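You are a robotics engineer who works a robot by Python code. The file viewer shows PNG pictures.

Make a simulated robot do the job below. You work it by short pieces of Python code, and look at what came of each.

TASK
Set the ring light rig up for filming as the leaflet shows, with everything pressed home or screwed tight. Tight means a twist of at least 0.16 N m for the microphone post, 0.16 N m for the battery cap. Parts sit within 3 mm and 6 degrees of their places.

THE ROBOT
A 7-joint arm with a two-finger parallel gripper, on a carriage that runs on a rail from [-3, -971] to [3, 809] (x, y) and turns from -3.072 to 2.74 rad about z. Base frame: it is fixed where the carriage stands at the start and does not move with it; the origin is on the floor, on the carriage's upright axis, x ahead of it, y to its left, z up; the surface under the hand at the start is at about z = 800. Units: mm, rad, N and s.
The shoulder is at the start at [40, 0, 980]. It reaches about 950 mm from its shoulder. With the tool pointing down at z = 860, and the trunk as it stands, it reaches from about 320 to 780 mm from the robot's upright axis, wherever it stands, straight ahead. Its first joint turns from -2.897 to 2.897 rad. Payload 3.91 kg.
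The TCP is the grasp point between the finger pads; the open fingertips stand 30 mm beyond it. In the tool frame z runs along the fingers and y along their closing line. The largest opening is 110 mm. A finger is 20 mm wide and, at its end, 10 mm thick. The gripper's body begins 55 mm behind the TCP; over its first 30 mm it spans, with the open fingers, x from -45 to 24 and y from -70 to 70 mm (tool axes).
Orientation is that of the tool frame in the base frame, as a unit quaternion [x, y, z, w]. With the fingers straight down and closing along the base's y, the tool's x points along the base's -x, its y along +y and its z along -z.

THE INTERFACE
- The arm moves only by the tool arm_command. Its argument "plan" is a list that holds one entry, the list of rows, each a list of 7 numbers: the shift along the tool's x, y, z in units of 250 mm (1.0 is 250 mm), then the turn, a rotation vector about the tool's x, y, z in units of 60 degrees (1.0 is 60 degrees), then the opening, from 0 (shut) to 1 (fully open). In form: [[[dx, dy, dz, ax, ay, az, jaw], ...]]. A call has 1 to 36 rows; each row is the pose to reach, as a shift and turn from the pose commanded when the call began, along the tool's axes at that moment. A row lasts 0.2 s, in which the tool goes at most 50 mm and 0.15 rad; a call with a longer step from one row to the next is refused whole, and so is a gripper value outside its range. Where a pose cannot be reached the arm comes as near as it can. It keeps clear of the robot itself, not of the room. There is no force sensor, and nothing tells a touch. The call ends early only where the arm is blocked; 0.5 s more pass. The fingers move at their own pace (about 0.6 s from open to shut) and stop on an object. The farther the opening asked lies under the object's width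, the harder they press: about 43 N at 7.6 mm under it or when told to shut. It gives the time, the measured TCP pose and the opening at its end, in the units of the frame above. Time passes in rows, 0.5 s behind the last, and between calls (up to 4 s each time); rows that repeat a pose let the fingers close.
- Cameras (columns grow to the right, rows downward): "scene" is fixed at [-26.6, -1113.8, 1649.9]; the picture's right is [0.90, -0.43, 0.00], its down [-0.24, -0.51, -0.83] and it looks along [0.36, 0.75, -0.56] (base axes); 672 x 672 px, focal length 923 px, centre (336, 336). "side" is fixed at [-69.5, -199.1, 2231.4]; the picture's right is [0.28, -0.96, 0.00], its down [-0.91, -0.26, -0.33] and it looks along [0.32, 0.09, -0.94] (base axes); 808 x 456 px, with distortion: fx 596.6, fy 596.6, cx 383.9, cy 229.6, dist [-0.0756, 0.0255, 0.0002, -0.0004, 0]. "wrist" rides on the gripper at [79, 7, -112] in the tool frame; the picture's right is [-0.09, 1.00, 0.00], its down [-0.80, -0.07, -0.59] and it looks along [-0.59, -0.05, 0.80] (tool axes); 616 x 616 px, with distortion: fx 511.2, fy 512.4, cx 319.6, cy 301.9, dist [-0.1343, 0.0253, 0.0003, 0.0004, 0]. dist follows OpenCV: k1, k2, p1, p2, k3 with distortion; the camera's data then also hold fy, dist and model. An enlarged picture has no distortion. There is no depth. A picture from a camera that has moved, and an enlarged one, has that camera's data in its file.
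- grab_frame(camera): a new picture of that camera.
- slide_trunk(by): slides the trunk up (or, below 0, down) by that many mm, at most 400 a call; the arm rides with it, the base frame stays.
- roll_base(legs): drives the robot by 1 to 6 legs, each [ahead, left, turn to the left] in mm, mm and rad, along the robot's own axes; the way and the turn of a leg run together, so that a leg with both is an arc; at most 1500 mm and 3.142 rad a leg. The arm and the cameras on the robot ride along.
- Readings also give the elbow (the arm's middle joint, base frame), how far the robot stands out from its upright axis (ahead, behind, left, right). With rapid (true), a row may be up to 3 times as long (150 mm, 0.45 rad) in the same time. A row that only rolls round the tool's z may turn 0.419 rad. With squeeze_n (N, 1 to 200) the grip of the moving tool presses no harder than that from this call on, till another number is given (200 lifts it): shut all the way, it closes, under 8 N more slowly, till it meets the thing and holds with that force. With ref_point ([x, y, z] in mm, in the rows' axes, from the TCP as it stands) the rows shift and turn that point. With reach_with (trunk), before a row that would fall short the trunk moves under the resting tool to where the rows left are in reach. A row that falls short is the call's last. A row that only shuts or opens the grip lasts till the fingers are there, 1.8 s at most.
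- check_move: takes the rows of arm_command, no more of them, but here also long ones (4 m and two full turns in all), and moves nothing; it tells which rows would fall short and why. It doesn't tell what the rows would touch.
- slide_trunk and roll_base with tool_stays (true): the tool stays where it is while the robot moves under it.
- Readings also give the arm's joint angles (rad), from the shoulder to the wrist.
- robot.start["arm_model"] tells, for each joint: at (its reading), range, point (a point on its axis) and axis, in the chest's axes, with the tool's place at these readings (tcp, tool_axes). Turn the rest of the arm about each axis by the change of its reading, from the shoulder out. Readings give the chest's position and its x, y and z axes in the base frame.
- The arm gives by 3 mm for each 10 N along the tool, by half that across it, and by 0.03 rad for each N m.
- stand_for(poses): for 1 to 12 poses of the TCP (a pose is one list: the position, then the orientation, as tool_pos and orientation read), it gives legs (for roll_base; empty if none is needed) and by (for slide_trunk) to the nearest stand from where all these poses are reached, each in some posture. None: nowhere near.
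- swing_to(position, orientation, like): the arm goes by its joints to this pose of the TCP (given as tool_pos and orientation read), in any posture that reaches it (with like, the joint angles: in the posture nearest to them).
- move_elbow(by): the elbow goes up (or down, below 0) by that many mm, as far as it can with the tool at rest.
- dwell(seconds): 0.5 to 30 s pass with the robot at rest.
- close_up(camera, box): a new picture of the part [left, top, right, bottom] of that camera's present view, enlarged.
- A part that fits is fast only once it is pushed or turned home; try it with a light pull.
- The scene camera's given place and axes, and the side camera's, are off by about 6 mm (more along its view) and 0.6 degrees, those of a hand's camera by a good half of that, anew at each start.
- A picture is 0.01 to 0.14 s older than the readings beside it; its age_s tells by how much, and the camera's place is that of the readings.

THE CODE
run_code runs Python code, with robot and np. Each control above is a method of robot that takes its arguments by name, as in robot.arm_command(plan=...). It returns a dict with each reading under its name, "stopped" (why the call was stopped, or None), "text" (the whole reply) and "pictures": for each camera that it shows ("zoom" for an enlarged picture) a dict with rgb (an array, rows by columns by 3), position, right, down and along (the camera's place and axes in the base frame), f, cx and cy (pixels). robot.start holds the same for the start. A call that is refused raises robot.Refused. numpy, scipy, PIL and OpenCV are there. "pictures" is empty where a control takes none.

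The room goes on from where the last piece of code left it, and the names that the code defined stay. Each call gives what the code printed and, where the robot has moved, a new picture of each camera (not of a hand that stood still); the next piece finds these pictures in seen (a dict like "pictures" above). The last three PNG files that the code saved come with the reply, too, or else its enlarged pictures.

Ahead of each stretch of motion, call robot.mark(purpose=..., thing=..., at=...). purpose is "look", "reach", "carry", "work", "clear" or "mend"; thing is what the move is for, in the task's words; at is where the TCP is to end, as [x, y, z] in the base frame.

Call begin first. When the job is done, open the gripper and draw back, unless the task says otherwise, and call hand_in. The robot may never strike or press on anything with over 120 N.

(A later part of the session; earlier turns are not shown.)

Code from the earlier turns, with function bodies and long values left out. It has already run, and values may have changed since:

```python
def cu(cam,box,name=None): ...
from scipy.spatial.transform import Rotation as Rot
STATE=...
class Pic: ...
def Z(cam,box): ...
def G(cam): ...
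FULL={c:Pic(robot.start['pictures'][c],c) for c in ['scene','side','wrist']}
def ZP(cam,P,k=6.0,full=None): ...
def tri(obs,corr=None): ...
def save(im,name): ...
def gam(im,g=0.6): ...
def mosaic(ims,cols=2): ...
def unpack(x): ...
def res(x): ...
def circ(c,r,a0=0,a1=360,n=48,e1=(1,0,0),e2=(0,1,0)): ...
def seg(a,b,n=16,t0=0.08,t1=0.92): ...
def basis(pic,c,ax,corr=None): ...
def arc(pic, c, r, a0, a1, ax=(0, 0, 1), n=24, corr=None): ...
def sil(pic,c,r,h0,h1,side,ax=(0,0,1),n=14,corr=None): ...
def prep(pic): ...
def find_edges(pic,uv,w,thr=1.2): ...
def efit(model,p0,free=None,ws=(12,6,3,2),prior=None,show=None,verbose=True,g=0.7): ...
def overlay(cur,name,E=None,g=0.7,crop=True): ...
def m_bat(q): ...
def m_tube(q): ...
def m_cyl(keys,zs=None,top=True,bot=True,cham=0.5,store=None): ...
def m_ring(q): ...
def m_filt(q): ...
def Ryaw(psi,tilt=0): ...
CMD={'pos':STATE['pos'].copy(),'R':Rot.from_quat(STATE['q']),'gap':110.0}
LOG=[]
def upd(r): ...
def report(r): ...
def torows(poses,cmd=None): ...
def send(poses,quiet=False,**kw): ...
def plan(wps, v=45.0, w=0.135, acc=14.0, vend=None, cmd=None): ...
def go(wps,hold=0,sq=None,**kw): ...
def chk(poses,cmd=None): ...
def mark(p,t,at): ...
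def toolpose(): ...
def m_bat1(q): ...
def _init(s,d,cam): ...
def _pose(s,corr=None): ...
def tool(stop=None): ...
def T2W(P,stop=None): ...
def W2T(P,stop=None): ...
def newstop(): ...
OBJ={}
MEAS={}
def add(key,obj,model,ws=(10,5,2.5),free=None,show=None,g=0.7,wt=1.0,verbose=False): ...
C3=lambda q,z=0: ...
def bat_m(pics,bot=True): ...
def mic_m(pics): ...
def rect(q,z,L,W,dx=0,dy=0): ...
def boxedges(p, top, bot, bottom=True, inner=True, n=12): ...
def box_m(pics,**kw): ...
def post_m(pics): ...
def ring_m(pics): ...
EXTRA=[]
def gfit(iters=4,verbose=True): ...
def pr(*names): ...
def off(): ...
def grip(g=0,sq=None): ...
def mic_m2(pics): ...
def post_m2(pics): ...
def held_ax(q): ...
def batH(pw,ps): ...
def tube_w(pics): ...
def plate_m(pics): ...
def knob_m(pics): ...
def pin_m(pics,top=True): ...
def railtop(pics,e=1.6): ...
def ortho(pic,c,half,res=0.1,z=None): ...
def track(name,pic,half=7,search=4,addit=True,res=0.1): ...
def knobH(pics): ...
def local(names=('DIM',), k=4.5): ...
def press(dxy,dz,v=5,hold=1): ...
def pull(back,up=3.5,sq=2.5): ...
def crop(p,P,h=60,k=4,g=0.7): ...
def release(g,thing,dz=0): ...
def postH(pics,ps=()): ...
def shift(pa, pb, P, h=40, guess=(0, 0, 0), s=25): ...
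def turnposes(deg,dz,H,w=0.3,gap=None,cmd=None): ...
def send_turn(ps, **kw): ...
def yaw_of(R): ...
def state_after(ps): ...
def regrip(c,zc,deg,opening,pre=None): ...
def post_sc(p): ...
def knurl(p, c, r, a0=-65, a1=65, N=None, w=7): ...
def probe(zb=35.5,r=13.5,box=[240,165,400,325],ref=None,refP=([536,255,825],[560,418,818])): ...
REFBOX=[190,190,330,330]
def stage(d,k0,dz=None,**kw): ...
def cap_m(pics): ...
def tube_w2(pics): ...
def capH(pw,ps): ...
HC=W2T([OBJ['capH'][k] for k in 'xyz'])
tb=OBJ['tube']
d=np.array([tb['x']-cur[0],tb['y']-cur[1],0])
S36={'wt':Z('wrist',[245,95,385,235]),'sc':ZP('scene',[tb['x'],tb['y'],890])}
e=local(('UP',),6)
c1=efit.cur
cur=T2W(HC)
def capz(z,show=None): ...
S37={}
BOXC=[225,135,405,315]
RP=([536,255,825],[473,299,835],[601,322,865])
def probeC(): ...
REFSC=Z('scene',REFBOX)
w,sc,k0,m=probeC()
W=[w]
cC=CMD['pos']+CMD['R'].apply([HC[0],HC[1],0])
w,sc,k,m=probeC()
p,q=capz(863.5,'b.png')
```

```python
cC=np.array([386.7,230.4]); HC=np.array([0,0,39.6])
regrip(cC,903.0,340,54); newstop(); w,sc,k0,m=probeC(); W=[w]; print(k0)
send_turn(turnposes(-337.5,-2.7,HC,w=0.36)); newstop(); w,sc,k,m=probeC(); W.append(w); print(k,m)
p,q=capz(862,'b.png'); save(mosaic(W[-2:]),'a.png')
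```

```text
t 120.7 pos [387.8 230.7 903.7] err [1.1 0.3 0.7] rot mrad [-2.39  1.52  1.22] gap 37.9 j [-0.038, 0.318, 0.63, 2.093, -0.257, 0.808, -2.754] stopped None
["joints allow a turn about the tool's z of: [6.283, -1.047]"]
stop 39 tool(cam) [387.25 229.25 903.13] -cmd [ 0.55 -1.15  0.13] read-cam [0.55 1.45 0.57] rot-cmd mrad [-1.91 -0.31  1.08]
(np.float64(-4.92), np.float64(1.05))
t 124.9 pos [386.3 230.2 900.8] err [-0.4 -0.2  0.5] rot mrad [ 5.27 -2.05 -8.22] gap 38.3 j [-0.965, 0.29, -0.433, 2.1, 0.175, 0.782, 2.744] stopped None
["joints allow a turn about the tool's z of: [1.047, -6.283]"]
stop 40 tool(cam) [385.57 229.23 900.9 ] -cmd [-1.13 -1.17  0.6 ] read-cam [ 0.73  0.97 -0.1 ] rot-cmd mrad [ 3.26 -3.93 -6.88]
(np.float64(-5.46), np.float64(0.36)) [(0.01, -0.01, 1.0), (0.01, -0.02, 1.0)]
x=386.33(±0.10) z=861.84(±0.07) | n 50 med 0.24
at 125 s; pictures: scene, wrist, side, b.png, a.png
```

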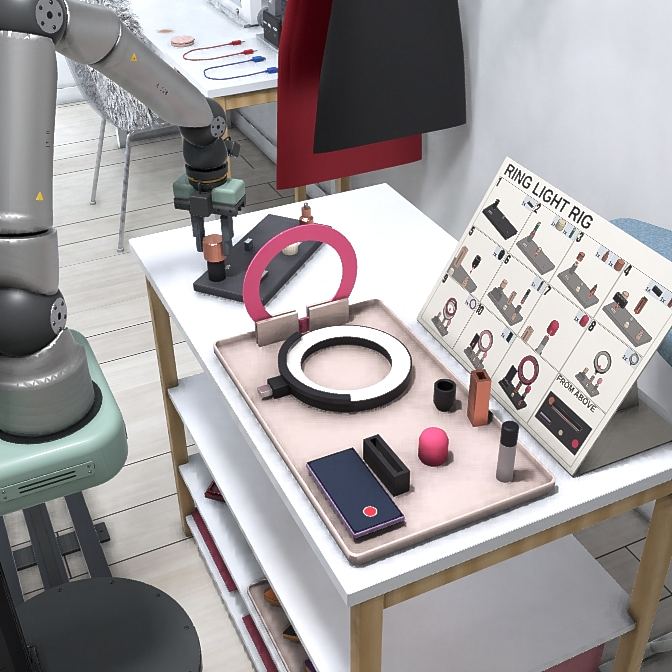

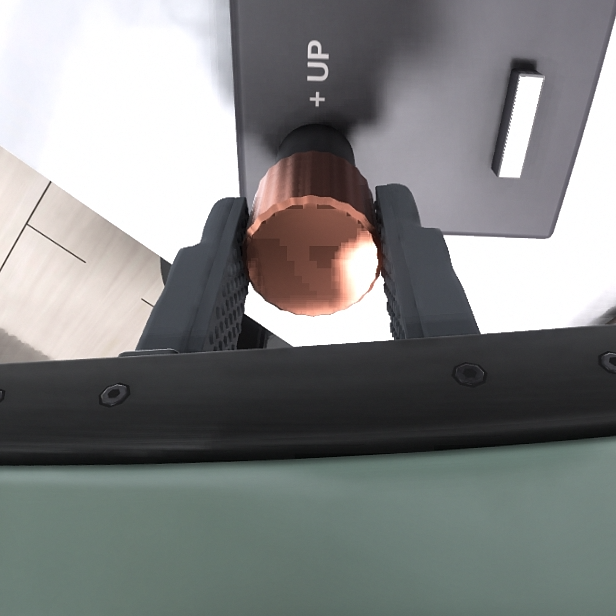

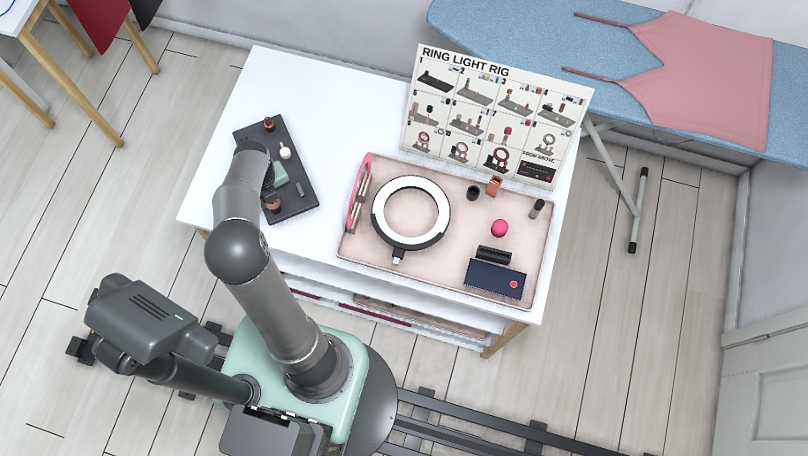

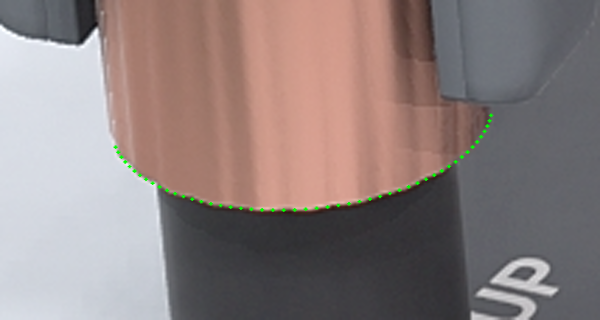

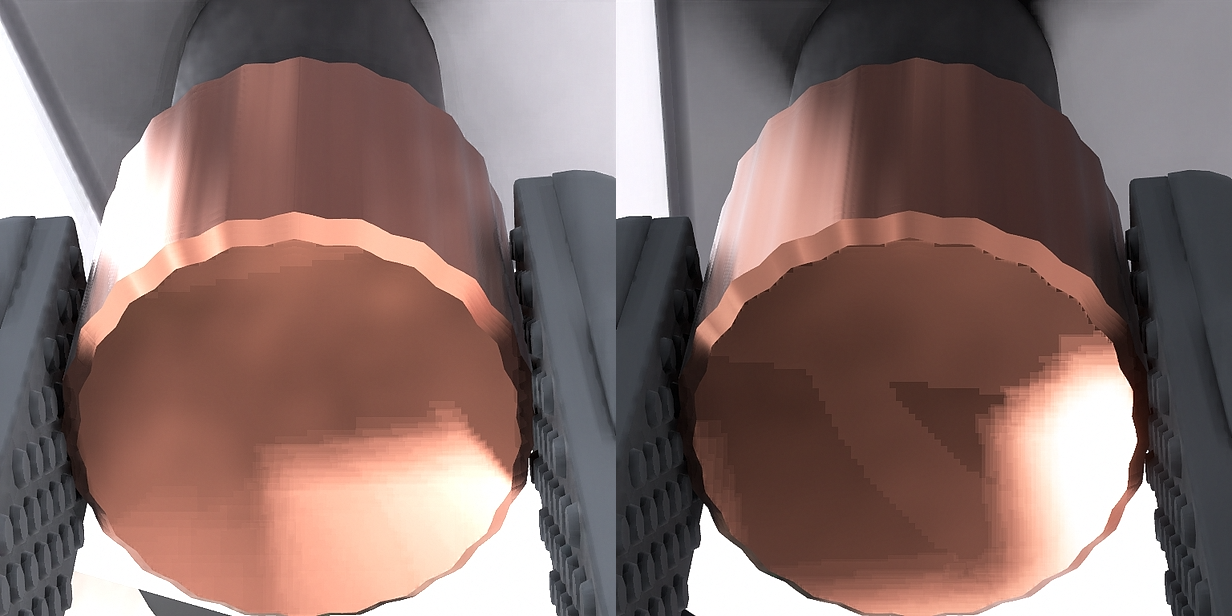

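```python
def probeC():
    w=Z('wrist',BOXC); k=knurl(w,T2W([0,0,39.4]),19.5,-55,55,N=24); k2=knurl(w,T2W([0,0,39.4-32.3]),19.5,-55,55,N=24,w=6); sc=Z('scene',REFBOX); print('   knurl',k,k2)
    return w,sc,(k if k[1]>k2[1]*0.6 else k2),[tuple(map(float,shift(REFSC,sc,P,h=22))) for P in RP[:2]]
regrip(cC,901.0,360,54); newstop(); w,sc,k0,m=probeC(); W=[w]; zc=861.84
for d in (277.5,52.5,37.5,30):
    send_turn(turnposes(-d,-d/360*2-(0.7 if d>100 else 0),HC,w=0.36)); newstop(); w,sc,k,m=probeC(); W.append(w)
    dk=(k[0]-k0[0]+7.5)%15-7.5; k0=k; p,q=capz(zc-d/180); print('turned',d,'change',round(dk,2),'down',round(zc-q['z'],2),'of',round(d/180,2),m); lag=d/180-(zc-q['z']); zc=q['z']
    if abs(dk)>1.8 or lag>0.2 or max(abs(a[0]) for a in m)>1.0: break
save(mosaic(W[-2:]),'a.png'); print(yaw_of(CMD['R']))
```

```text
t 130.6 pos [385.9 229.8 900.8] err [-0.8 -0.6 -0.2] rot mrad [4.69 4.25 5.18] gap 38.2 j [0.168, 0.384, 0.881, 2.098, -0.396, 0.833, -3.023] stopped None
["joints allow a turn about the tool's z of: [6.283, -0.698]"]
stop 41 tool(cam) [386.29 228.96 902.45] -cmd [-0.41 -1.44  1.45] read-cam [-0.39  0.84 -1.65] rot-cmd mrad [2.74 1.68 3.48]
   knurl (np.float64(-5.08), np.float64(0.94)) (np.float64(-5.08), np.float64(1.15))
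t 134.2 pos [385.9 230.  900.1] err [-0.8  -0.4   1.34] rot mrad [ 0.85  1.81 -5.42] gap 38.2 j [-0.597, 0.269, -0.012, 2.098, 0.003, 0.775, 1.461] stopped None
["joints allow a turn about the tool's z of: [2.618, -5.411]"]
stop 42 tool(cam) [385.82 228.78 899.4 ] -cmd [-0.88 -1.62  0.64] read-cam [0.08 1.22 0.7 ] rot-cmd mrad [ 0.3  -0.43 -3.51]
   knurl (np.float64(-5.0), np.float64(0.97)) (np.float64(-5.23), np.float64(1.13))
x=386.34(±0.11) z=860.28(±0.07) | n 50 med 0.24
turned 277.5 change 0.08 down 1.56 of 1.54 [(0.01, -0.0, 1.0), (0.03, -0.03, 1.0)]
t 135.6 pos [386.  229.9 899.9] err [-0.7  -0.5   1.43] rot mrad [ 0.31  2.81 -4.4 ] gap 38.2 j [-0.737, 0.274, -0.171, 2.098, 0.068, 0.775, 2.314] stopped None
["joints allow a turn about the tool's z of: [1.571, -6.283]"]
stop 43 tool(cam) [387.06 229.15 899.02] -cmd [ 0.36 -1.25  0.56] read-cam [-1.06  0.75  0.88] rot-cmd mrad [ 2.27 -0.22 -2.76]
   knurl (np.float64(-4.94), np.float64(0.99)) (np.float64(-5.02), np.float64(1.14))
x=386.36(±0.10) z=860.01(±0.07) | n 50 med 0.24
turned 52.5 change 0.06 down 0.27 of 0.29 [(0.01, -0.0, 1.0), (0.03, -0.03, 1.0)]
t 136.6 pos [386.  229.9 899.7] err [-0.7  -0.5   1.44] rot mrad [ 0.    0.   -2.13] gap 38.2 j [-0.838, 0.281, -0.288, 2.1, 0.113, 0.777, 2.927] stopped None
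["joints allow a turn about the tool's z of: [1.047, -6.283]"]
stop 44 tool(cam) [386.89 228.82 899.5 ] -cmd [ 0.19 -1.58  1.24] read-cam [-0.89  1.08  0.2 ] rot-cmd mrad [ 0.37 -1.23 -1.3 ]
   knurl (np.float64(-4.79), np.float64(0.87)) (np.float64(-5.12), np.float64(1.14))
x=386.35(±0.12) z=859.80(±0.07) | n 49 med 0.25
turned 37.5 change 0.15 down 0.21 of 0.21 [(0.02, -0.01, 1.0), (0.03, -0.03, 1.0)]
t 137.8 pos [387.6 229.7 899.1] err [ 0.9  -0.7   1.01] rot mrad [ 2.17 -1.82 -0.28] gap 38.5 j [-1.494, 0.496, -1.105, 2.1, 0.581, 0.888, 3.019] stopped None
["joints allow a turn about the tool's z of: [0.524, -6.283]"]
stop 45 tool(cam) [387.21 229.38 899.05] -cmd [ 0.51 -1.02  0.96] read-cam [0.39 0.32 0.05] rot-cmd mrad [ 1.41 -3.07  1.23]
   knurl (np.float64(0.63), np.float64(0.98)) (np.float64(0.71), np.float64(1.15))
x=386.42(±0.11) z=859.65(±0.07) | n 50 med 0.25
turned 30 change 5.42 down 0.15 of 0.17 [(0.01, -0.0, 1.0), (0.04, -0.04, 1.0)]
-170.0
at 138 s; pictures: scene, wrist, side, a.png
```

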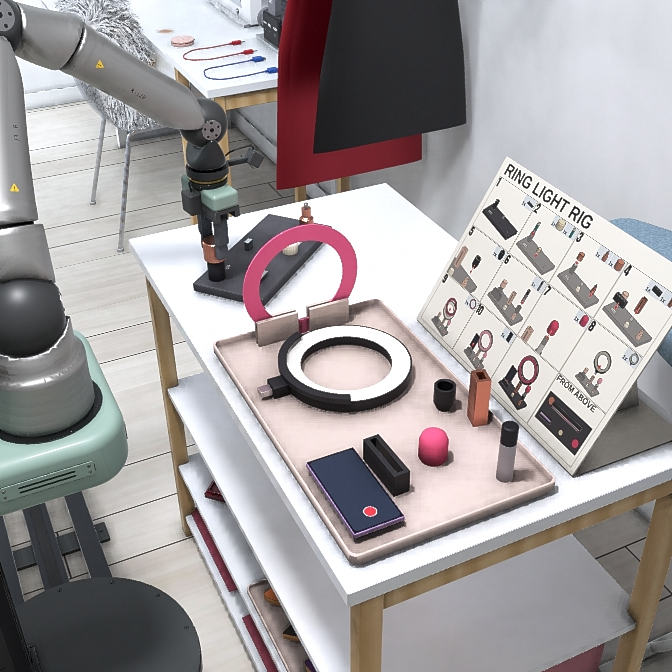

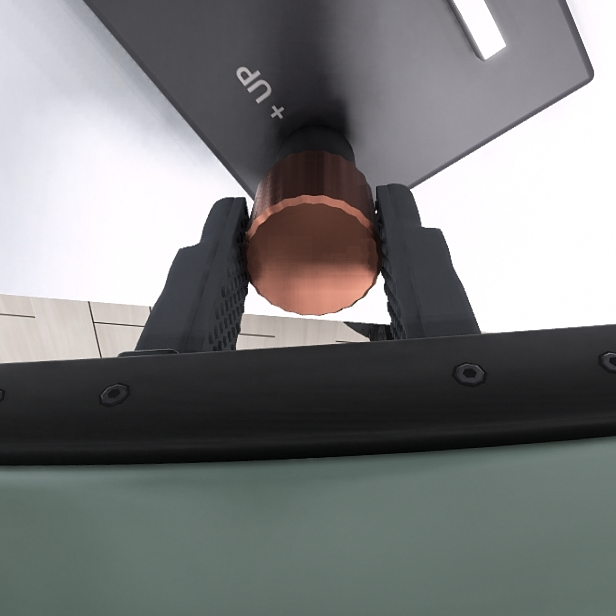

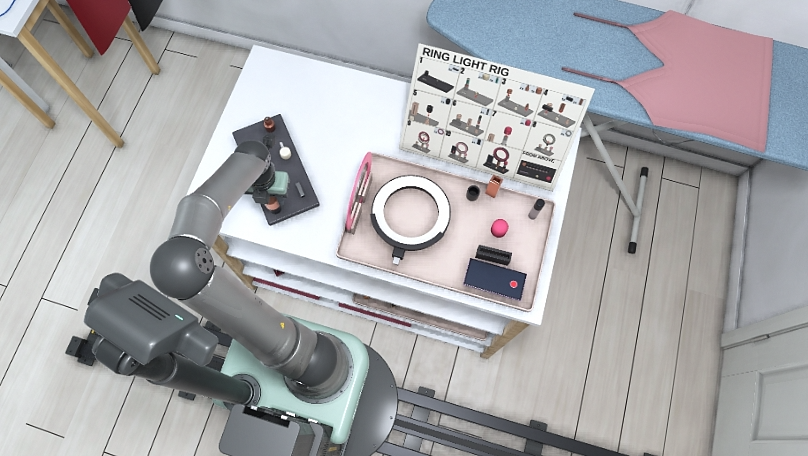

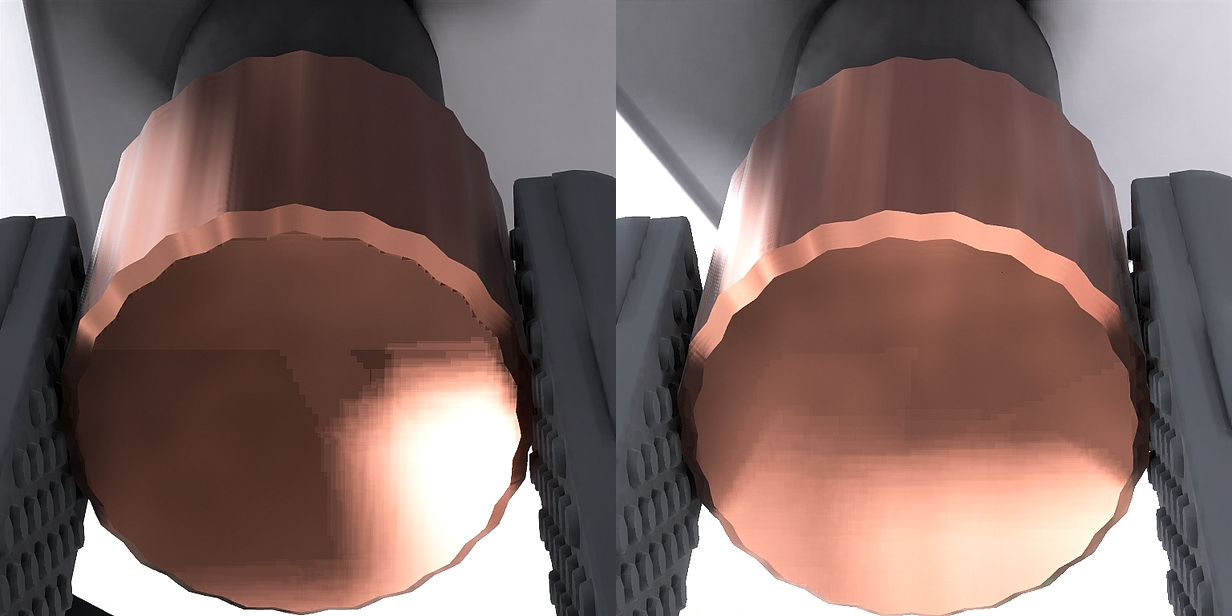

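```python
print(LOG[-1]['elbow'])
ps=[(CMD['pos'],CMD['R'],0)]+turnposes(-6.5,0,(0,0),w=0.06); chk(ps)
send_turn(ps,squeeze_n=13); newstop(); w,sc,k,m=probeC(); W.append(w); print(k,k0,(k[0]-k0[0])%15,m); k0=k; p,q=capz(859.6)
print(LOG[-1]['elbow']); save(mosaic(W[-2:]),'a.png')
```

```text
[89.4, 192.9, 1306.0]
every row is in reach
t 139.1 pos [387.4 229.5 899.1] err [ 0.7  -0.9   1.01] rot mrad [2.   0.06 6.96] gap 38.0 j [-1.581, 0.606, -1.255, 2.1, 0.719, 0.969, 3.002] stopped None
["joints allow a turn about the tool's z of: [0.349, -6.283]"]
stop 46 tool(cam) [387.18 229.95 900.55] -cmd [ 0.48 -0.45  2.46] read-cam [ 0.22 -0.45 -1.45] rot-cmd mrad [2.45 1.86 8.24]
   knurl (np.float64(4.13), np.float64(0.92)) (np.float64(4.29), np.float64(1.2))
(np.float64(4.13), np.float64(0.92)) (np.float64(0.63), np.float64(0.98)) 3.5 [(0.01, -0.01, 1.0), (0.04, -0.04, 1.0)]
x=386.43(±0.11) z=859.65(±0.07) | n 50 med 0.23
[74.6, 226.1, 1286.3]
at 139 s; pictures: scene, wrist, side, a.png
```

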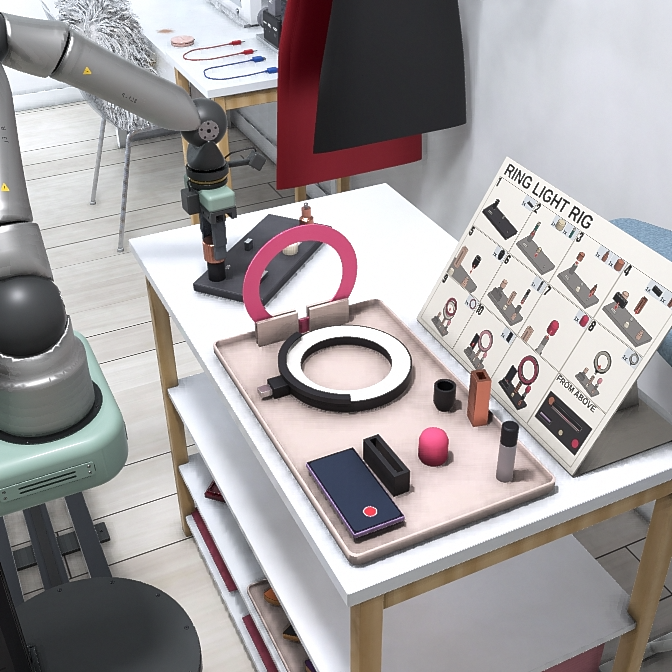

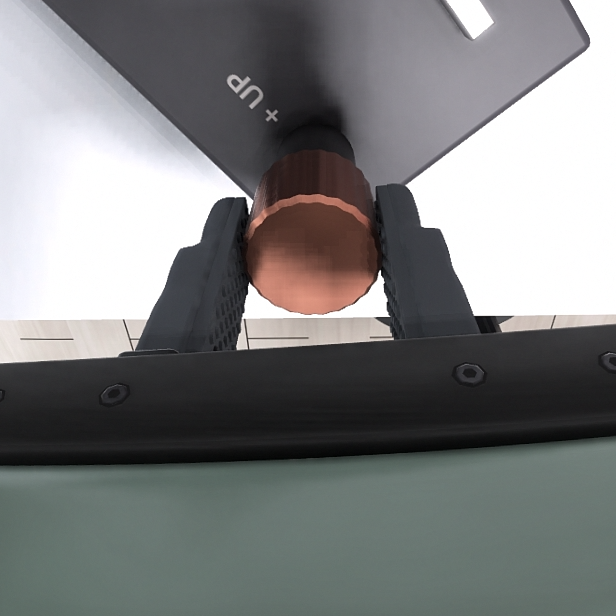

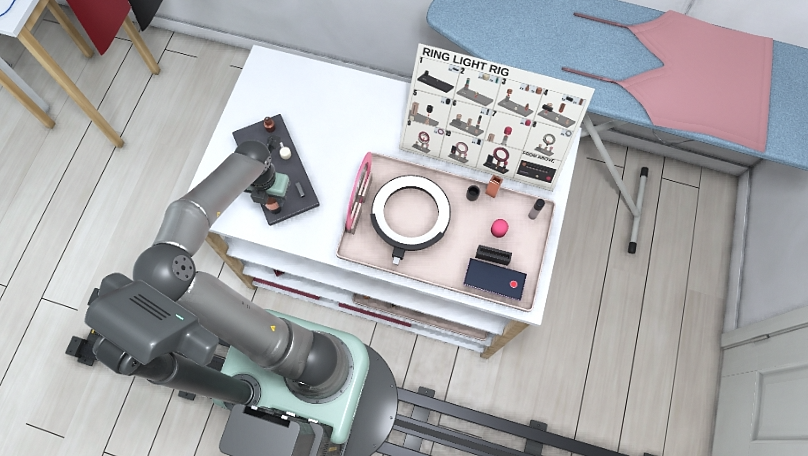

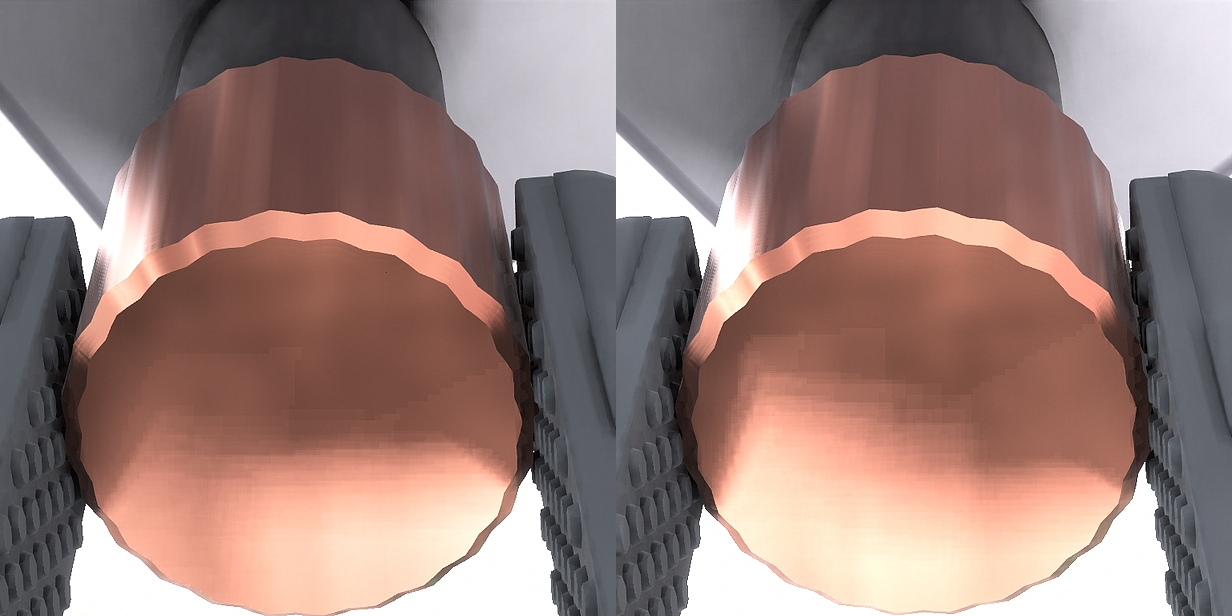

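```python
release(56,'battery cap',1)
ho=OBJ['hold2']; p=CMD['pos'].copy(); pr('hold2')
wps=[((p[0],p[1],1000),Ryaw(-150),None,40),((405,130,1075),Ryaw(-112),70,60),((420,-130,1075),Ryaw(-55),90,100),((ho['x'],ho['y'],990),Ryaw(ho['yaw']-90),102,60),((ho['x'],ho['y'],885),)]
ps=plan(wps,w=0.148); chk(ps); print(len(ps),min(q[0][2] for q in ps if -40<q[0][1]<110)-30)
mark('reach','phone holder',(ho['x'],ho['y'],845))
r=send(ps); newstop()
S47={'w':Z('wrist',[150,30,480,360])}
q=efit(box_m([S47['w']],inner=False),OBJ['hold2'],free=['x','y','yaw'],ws=(10,5,2.5),show='a.png'); print(W2T(C3(q,825)),off())
```

```text
hold2 x=420.28 y=-329.72 yaw=91.48 L=82.49 W=23.55 zt=839.16 z0=803.64
every row is in reach
27 1042.5965285861223
t 145.5 pos [ 420.3 -330.3  885.2] err [ 0.02 -0.58  0.2 ] rot mrad [3.95 4.05 0.23] gap 102.2 j [-1.749, -0.674, -2.217, 1.81, -0.635, 0.993, -0.229] stopped None
stop 47 tool(cam) [ 420.83 -331.72  884.14] -cmd [ 0.54 -2.   -0.86] read-cam [-0.53  1.42  1.06] rot-cmd mrad [4.5  3.04 1.52]
x=420.55(±0.07) y=-331.22(±0.05) yaw=91.50(±0.18) | n 57 med 0.37
[ 0.09  0.23 59.14] [ 0.54 -2.   -0.86]
at 146 s; pictures: scene, wrist, side, a.png
```

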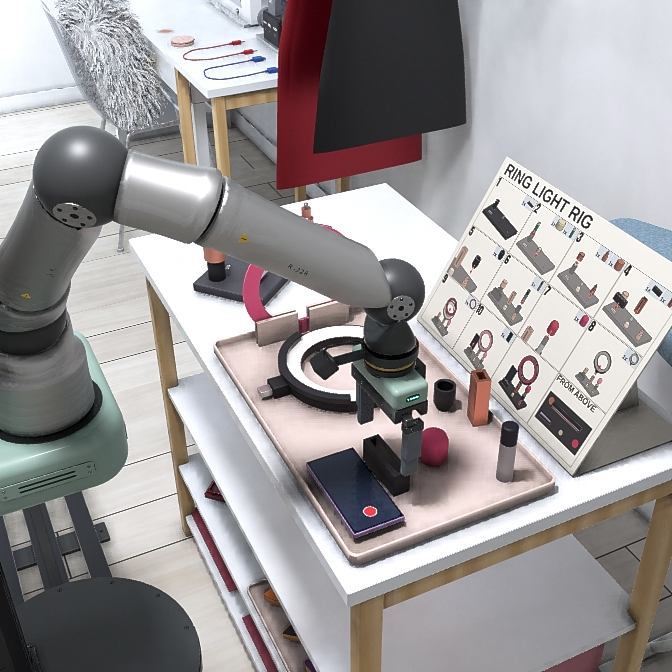

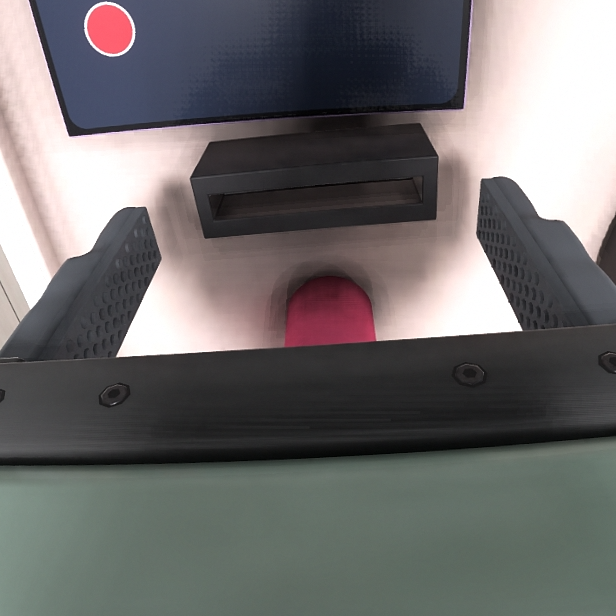

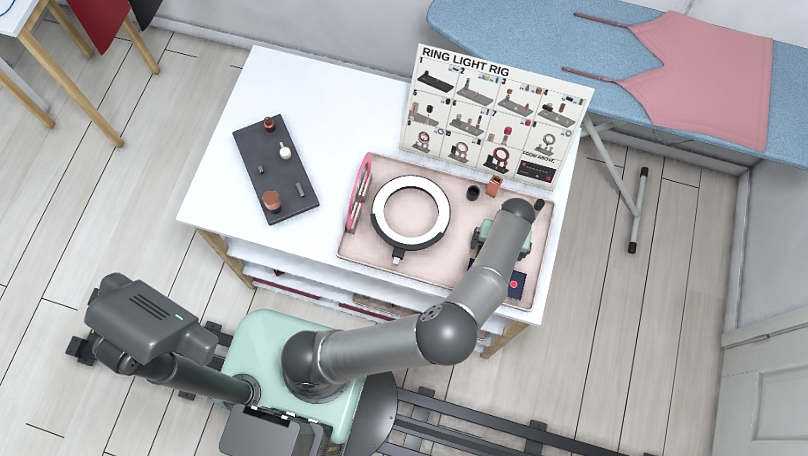

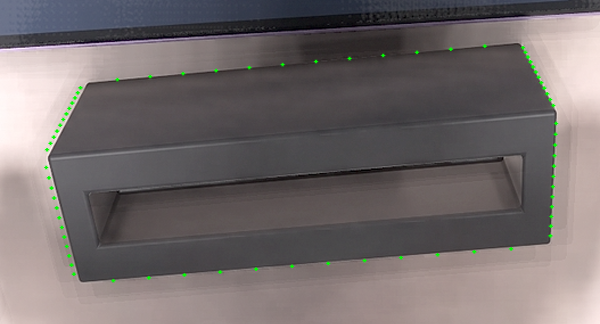

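```python
print(LOG[-1]['elbow'])
q=efit(box_m([S47['w']],inner=False),dict(OBJ['hold2'],y=-330.3,x=420.6),free=['x','y','yaw'],ws=(4,2.5,2),show='a.png',g=0.5); print(W2T(C3(q,825)),off())
S47['wp']=Z('wrist',[20,0,250,230]); S47['wp2']=Z('wrist',[300,0,530,230])
ra=OBJ['rail']; PSI=OBJ['plate']['yaw']; print(PSI); pr('rail')
c0=dict(pos=np.array([420.5,-329,845.]),R=CMD['R'],gap=0)
wps=[((420.5,-329,980),None,None,60),((435,-110,1088),Ryaw(-15),None,90),((445,115,1088),Ryaw(-42),None,55),((ra['x'],ra['y'],1020),Ryaw(PSI-90),None,35),((ra['x'],ra['y'],910),)]
ps=plan(wps,cmd=c0); r=chk(ps); print(len(ps),min(q[0][2] for q in ps if -40<q[0][1]<110)-41); print({k:v for k,v in r.items() if k!='text'})
```

```text
[114.6, -249.4, 1261.6]
x=420.43(±0.08) y=-330.48(±0.08) yaw=91.92(±0.17) | n 54 med 0.52
[ 0.19  0.98 59.14] [ 0.54 -2.   -0.86]
40.36986937809114
rail x=450.68 y=184.10 yaw=40.71 L=40.05 W=10.08 zt=829.49 z0=819.81
every row is in reach
22 1039.742607078993
{'stopped': None, 'every row is in reach': '', 'pictures': {}}
at 146 s; pictures: scene, wrist, side, a.png
```

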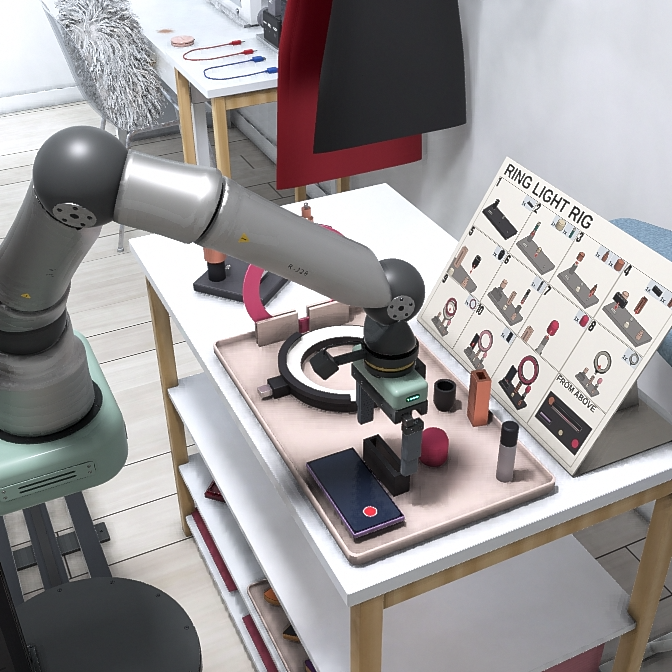

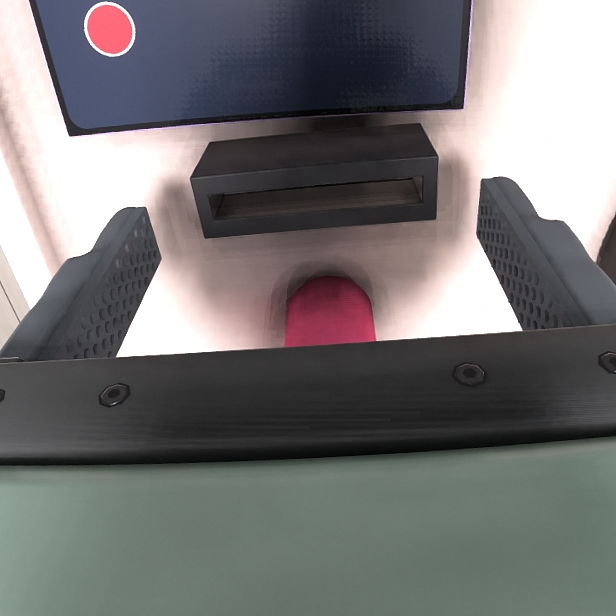

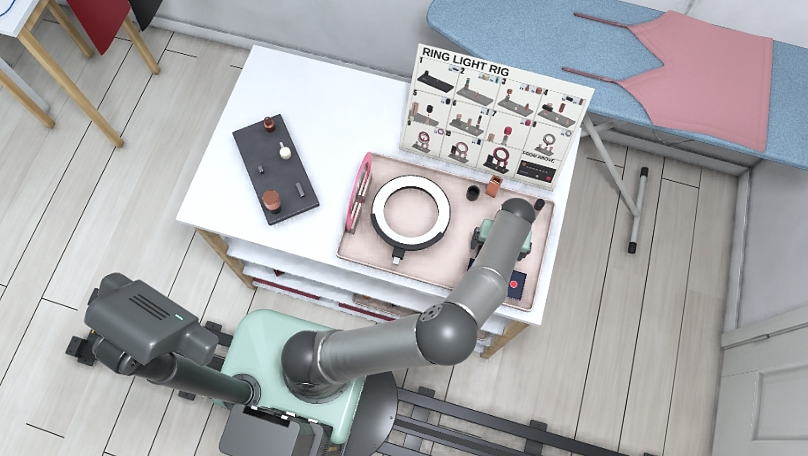

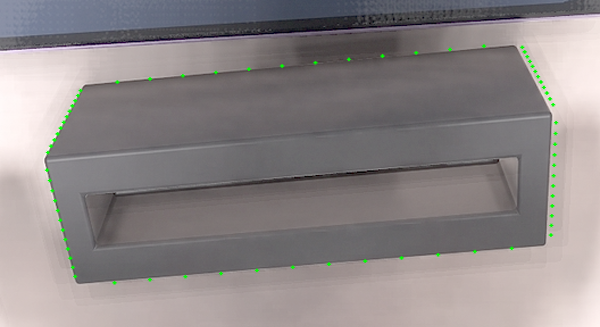

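```python
tgt=CMD['pos']*[1,1,0]+[-0.2,0.6,845.5]
ps=plan([(tgt,None,96)],v=18); ps+=[(tgt,CMD['R'],0)]
send(ps); assert 78<STATE['gap']<85
newstop(); S48={'w':Z('wrist',[150,60,480,390])}
p=CMD['pos']; PSI=40.4
wps=[((p[0],p[1],980),None,None,60),((435,-110,1092),Ryaw(-15),None,90),((445,115,1092),Ryaw(-42),None,55),((ra['x'],ra['y'],1020),Ryaw(PSI-90),None,35),((ra['x'],ra['y'],912),)]
ps=plan(wps); mark('carry','phone holder',(ra['x'],ra['y'],862))
r=send(ps); newstop()
S49={'w':Z('wrist',[150,60,480,390]),'wr':Z('wrist',[245,95,395,245]),'sc':ZP('scene',[ra['x'],ra['y'],870])}; save(mosaic([gam(S49['w'].rgb),S49['sc']]),'a.png')
```

```text
t 147.2 pos [ 421.5 -329.2  847. ] err [ 1.42 -0.08  1.5 ] rot mrad [ 2.03 -1.97  0.23] gap 82.1 j [-1.754, -0.752, -2.22, 1.84, -0.74, 0.935, -0.15] stopped None
stop 48 tool(cam) [ 421.19 -330.8   845.71] -cmd [ 1.11 -1.68  0.21] read-cam [0.31 1.6  1.29] rot-cmd mrad [ 1.15 -0.22  1.45]
t 152.1 pos [450.4 184.4 911.7] err [-0.28  0.3  -0.3 ] rot mrad [ 4.47  0.14 -1.65] gap 82.1 j [-2.695, -0.574, -2.032, 1.974, -0.62, 0.984, 1.831] stopped None
stop 49 tool(cam) [451.33 183.   911.13] -cmd [ 0.65 -1.1  -0.87] read-cam [-0.93  1.4   0.57] rot-cmd mrad [ 4.39  1.79 -0.42]
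at 152 s; pictures: scene, wrist, side, a.png
```

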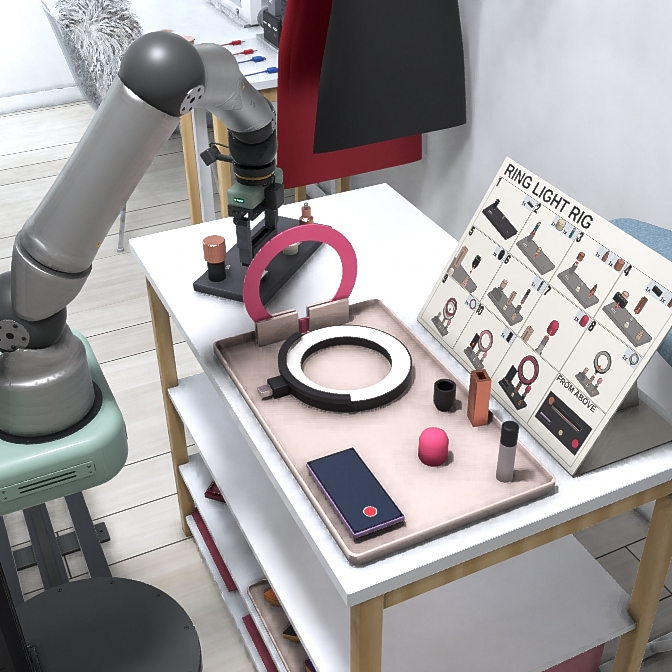

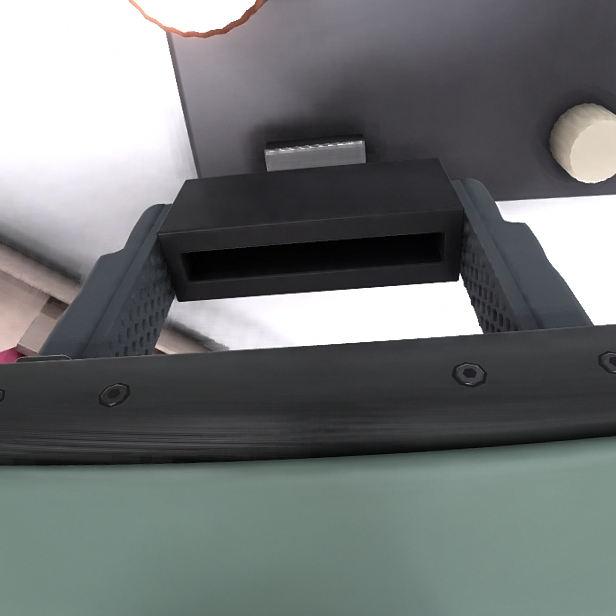

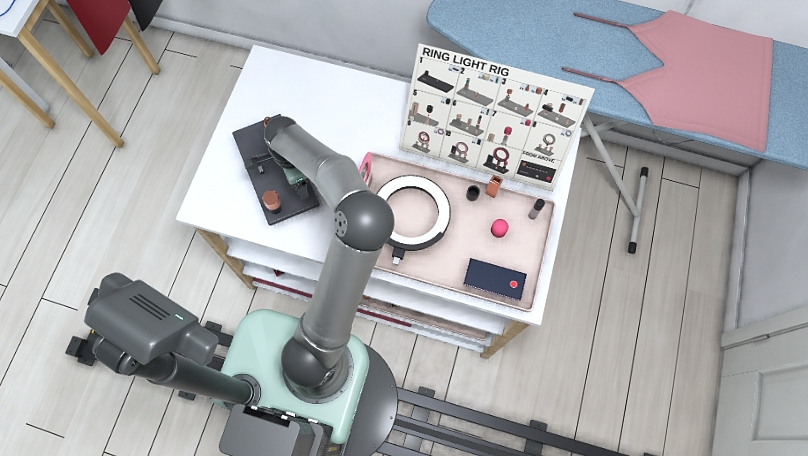

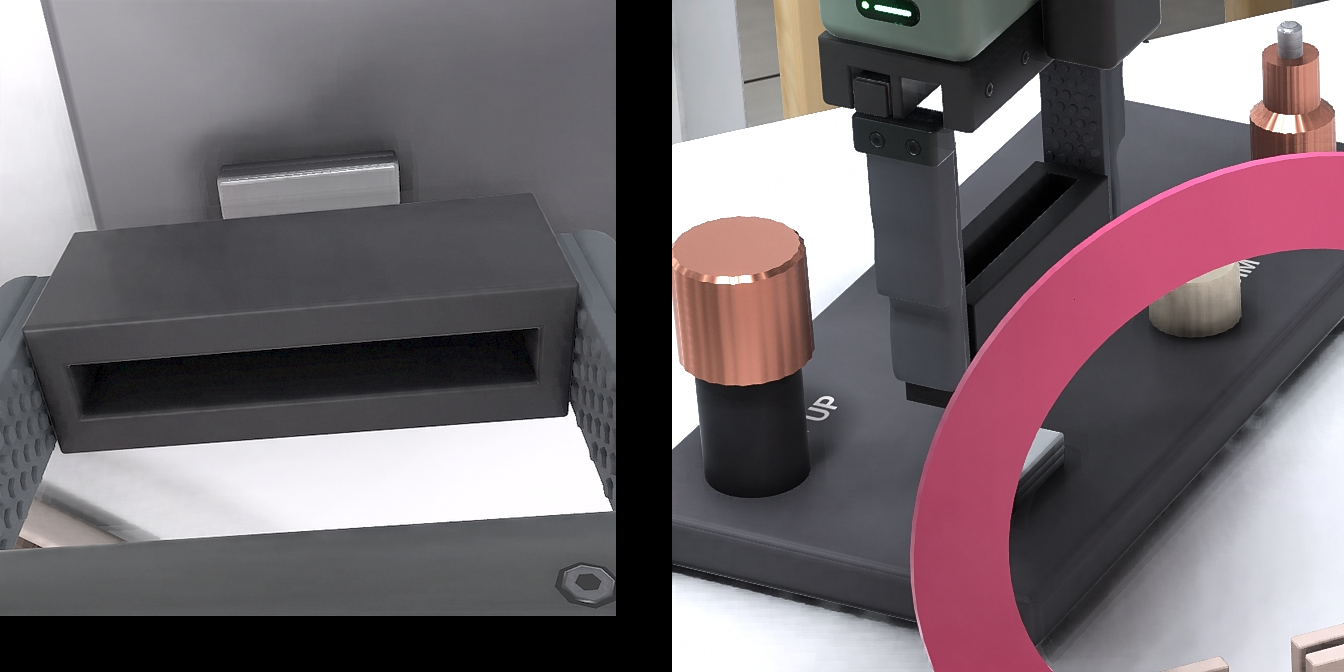

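```python
def boxT(q,L,W,H):
    R=Rot.from_rotvec([q.get('tx',0)*1e-3,q.get('ty',0)*1e-3,0])*Rot.from_euler('z',q['yaw'],degrees=True); c=np.array([q['x'],q['y'],q['z']])
    b=np.array([[L/2*s,W/2*t,0] for s,t in ((1,1),(-1,1),(-1,-1),(1,-1))]); return list(c+R.apply(b+[0,0,H])),list(c+R.apply(b))
def holdH(pw,ps=()):
    def m(q):
        t,b=boxT(q,q['L'],23.55,35.5); o=[]
        for p in pw: o+=[(p,seg(b[0],b[1],30)),(p,seg(t[2],t[3],30)),(p,seg(b[0],t[0],12,0.03,0.5)),(p,seg(b[1],t[1],12,0.03,0.5)),(p,seg(t[1],t[2],12,0.6,0.95)),(p,seg(t[0],t[3],12,0.6,0.95))]
        for p in ps: o+=[(p,seg(t[0],t[1],14,0.05,0.6)),(p,seg(t[0],t[3],10)),(p,seg(b[1],b[2],10,0.05,0.5)),(p,seg(b[1],t[1],6,0.02,0.2))]
        return o
    return m
c=T2W([0.5,0,42.0]); OBJ['holdH']=dict(x=c[0],y=c[1],z=c[2],yaw=40.4,L=82.4,tx=0,ty=0)
add('holdH49','holdH',holdH([S49['w']]),free=['x','y','z','yaw'],ws=(8,4,2),verbose=True); c1=efit.cur
add('holdH49s','holdH',holdH([],[S49['sc']]),free=['x','z'],ws=(6,3,2),verbose=True); c1+=efit.cur
EXTRA.append(({('o','holdH')},lambda:np.array([OBJ['holdH']['tx']/6,OBJ['holdH']['ty']/6,(OBJ['holdH']['L']-82.4)/0.2])))
def rail_w(p): 
    def m(q):
        t=rect(q,q['zt']-0.4,q['L'],q['W']); b=rect(q,q['z0'],q['L'],q['W'])
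        return [(p,seg(b[0],b[1],24)),(p,seg(t[0],t[3],10,0.1,0.8)),(p,seg(t[1],t[2],10,0.1,0.8)),(p,seg(t[0],t[1],24))]
    return m
add('rail49','rail',rail_w(S49['wr']),free=['x','y','yaw'],ws=(8,4,2),verbose=True); c1+=efit.cur
overlay(c1,'a.png',g=0.5); save(gam(S49['wr'].rgb),'b.png')
S49['wk']=Z('wrist',[513,90,616,193])
```

```text
x=451.07(±0.05) y=183.48(±0.10) z=868.49(±0.14) yaw=40.44(±0.08) | n 107 med 0.27
x=451.35(±0.13) z=869.50(±0.08) | n 38 med 0.25
x=450.64(±0.04) y=183.81(±0.03) yaw=41.42(±0.12) | n 62 med 0.51
at 152 s; pictures: a.png, b.png
```

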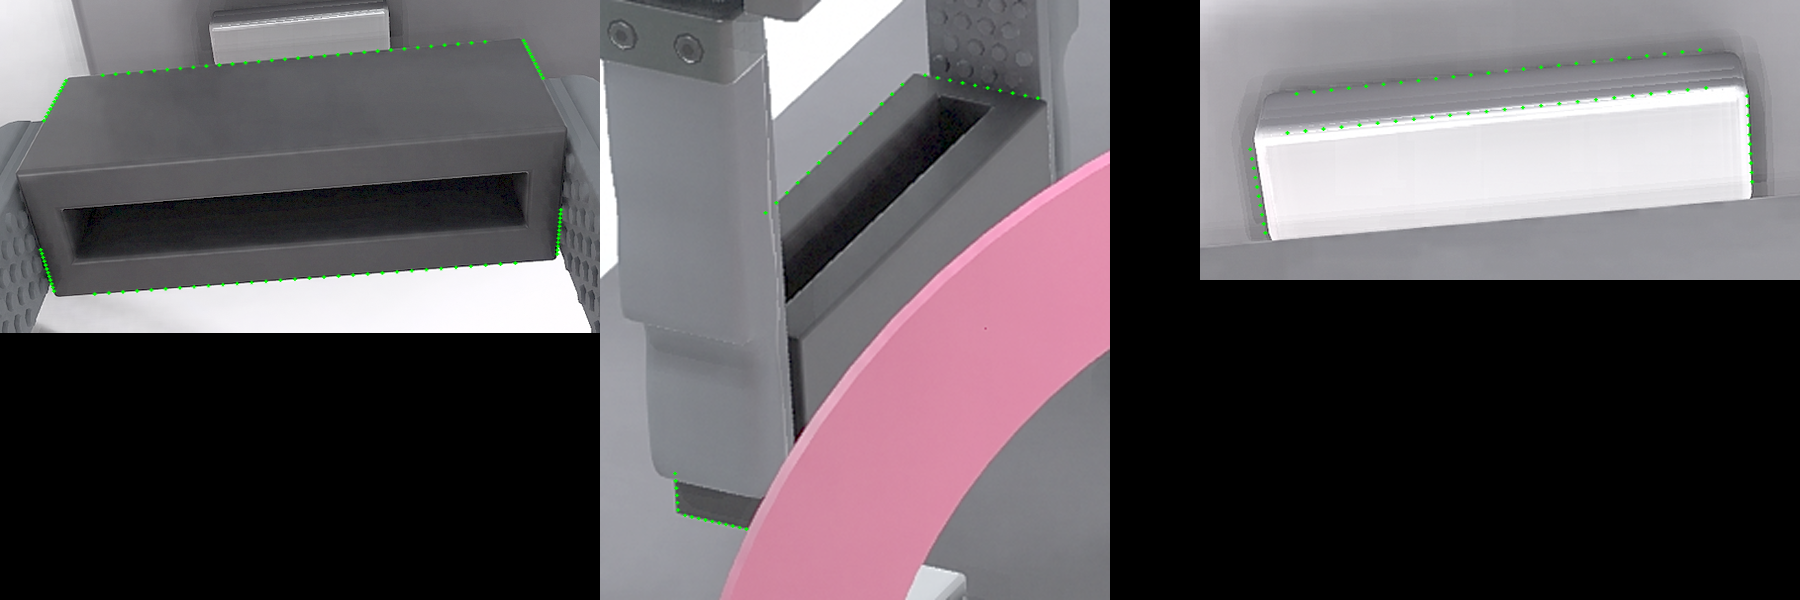

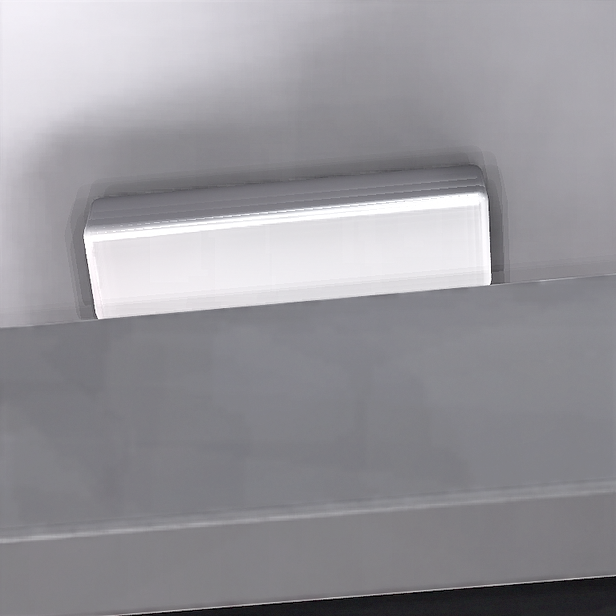

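```python
U=np.array([np.cos(np.radians(40.4)),np.sin(np.radians(40.4)),0]); V=np.array([-U[1],U[0],0])
ra=OBJ['rail']; P=S49['wr'].onz(np.array([[85,240.],[489,204],[96,318],[491,284]]),ra['zt']-0.5); print((P-C3(ra))@U,(P-C3(ra))@V)
P=S49['wr'].onz(np.array([[100,197.],[470,165]]),ra['z0']); print((P-C3(ra))@U,(P-C3(ra))@V)
MEAS.pop('rail49')
hq=efit(lambda q:holdH([S49['w']])(q),OBJ['holdH'],free=['x','y','z','yaw'],ws=(8,4,2),prior={'z':(869.3,0.3)})
print('holder - rail',(C3(hq)-C3(ra))@U,(C3(hq)-C3(ra))@V); HH=W2T([hq[k] for k in 'xyz']); print(HH)
def knobL(p): return lambda q:[(p,arc(p,C3(q,819.8),14.06,-70,70,n=40)),(p,arc(p,C3(q,837.4),12.5,-80,80,n=40))]
kq=efit(knobL(S49['wk']),dict(x=OBJ['shaft']['x'],y=OBJ['shaft']['y']),ws=(14,7,4),show='a.png'); print((C3(kq)-C3(OBJ['shaft']))@U,(C3(kq)-C3(OBJ['shaft']))@V)
S49['we']=Z('wrist',[130,40,260,170]); S49['wf']=Z('wrist',[490,140,616,266])
```

```text
[-19.75  19.9  -19.9   19.78] [ 3.8   3.79 -4.21 -4.26]
[-18.9   18.65] [4.86 4.71]
x=451.08(±0.05) y=183.47(±0.10) z=868.48(±0.13) yaw=40.44(±0.08) | n 104 med 0.35
holder - rail -0.10463148943495983 -0.7326098986407119
[ 0.33  0.05 42.66]
x=537.37(±0.02) y=254.68(±0.03) | n 66 med 1.04
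-0.28761907289695055 -0.5156025505125256
at 152 s; pictures: a.png
```

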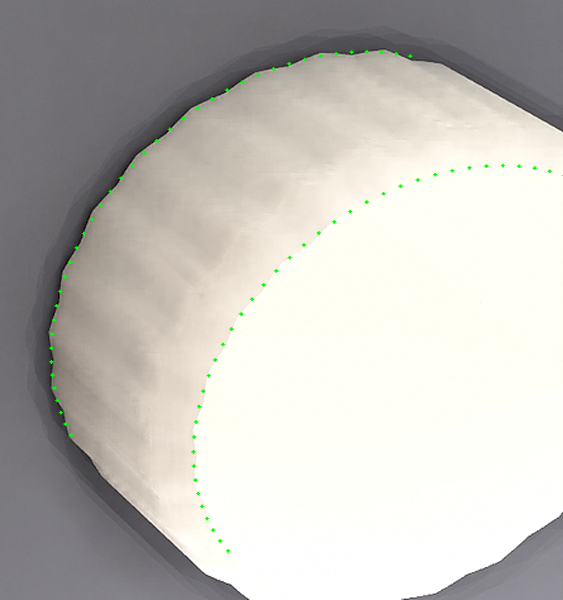

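```python
PC=np.array([496.35,273.3,0.])
def PL(u,v,z): return PC+U*u+V*v+[0,0,z]
def edge_u(p,v0,v1,u=-143.5,z=818.5): return efit(lambda q:[(p,seg(PL(q['u'],v0,z),PL(q['u'],v1,z),24))],dict(u=u),ws=(16,8,4,2),verbose=False)['u']
def edge_v(p,u0,u1,v=-69.5,z=818.5): return efit(lambda q:[(p,seg(PL(u0,q['v'],z),PL(u1,q['v'],z),24))],dict(v=v),ws=(16,8,4,2),verbose=False)['v']
e0=(edge_u(S49['we'],-35,-5),edge_v(S49['wf'],-12,20)); c1=efit.cur; print(e0)
d=U*0.1+V*0.3
go([(CMD['pos']+d+[0,0,-36.3],)],v=14); newstop()
S50={'we':ZP('wrist',PL(-143.5,-10,818.5),4.7,FULL['wrist']),'wf':ZP('wrist',PL(10,-69.5,818.5),4.7,FULL['wrist']),'sc':ZP('scene',[ra['x'],ra['y'],870])}
e1=(edge_u(S50['we'],-25,0),edge_v(S50['wf'],-5,15)); print(e1); overlay(c1+efit.cur,'a.png')
cur=T2W(HH)-U*(e1[0]-e0[0])-V*(e1[1]-e0[1]); print('holder-rail',(cur-C3(ra))@U,(cur-C3(ra))@V+0.25+0.2,cur[2])
print(shift(S49['sc'],S50['sc'],T2W([0,-60,-50],49),h=40,guess=(0,0,-36)))
```

```text
(np.float64(-144.44948296765372), np.float64(-69.00412608807594))
4 rows
t 153.2 pos [450.7 184.9 876.4] err [0.14 0.51 0.7 ] rot mrad [ 4.47  0.14 -1.65] gap 82.1 j [-2.71, -0.66, -2.042, 2.009, -0.737, 0.941, 1.923] stopped None
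stop 50 tool(cam) [450.07 182.69 874.74] -cmd [-0.49 -1.7  -0.96] read-cam [0.63 2.21 1.66] rot-cmd mrad [4.76 1.19 0.67]
(np.float64(-144.64501573729459), np.float64(-68.06855718402636))
holder-rail -1.041349663667873 -0.6399806262348195 832.0805251972783
(np.float64(-0.78), np.float64(-35.48), 0.74)
at 153 s; pictures: scene, wrist, side, a.png
```

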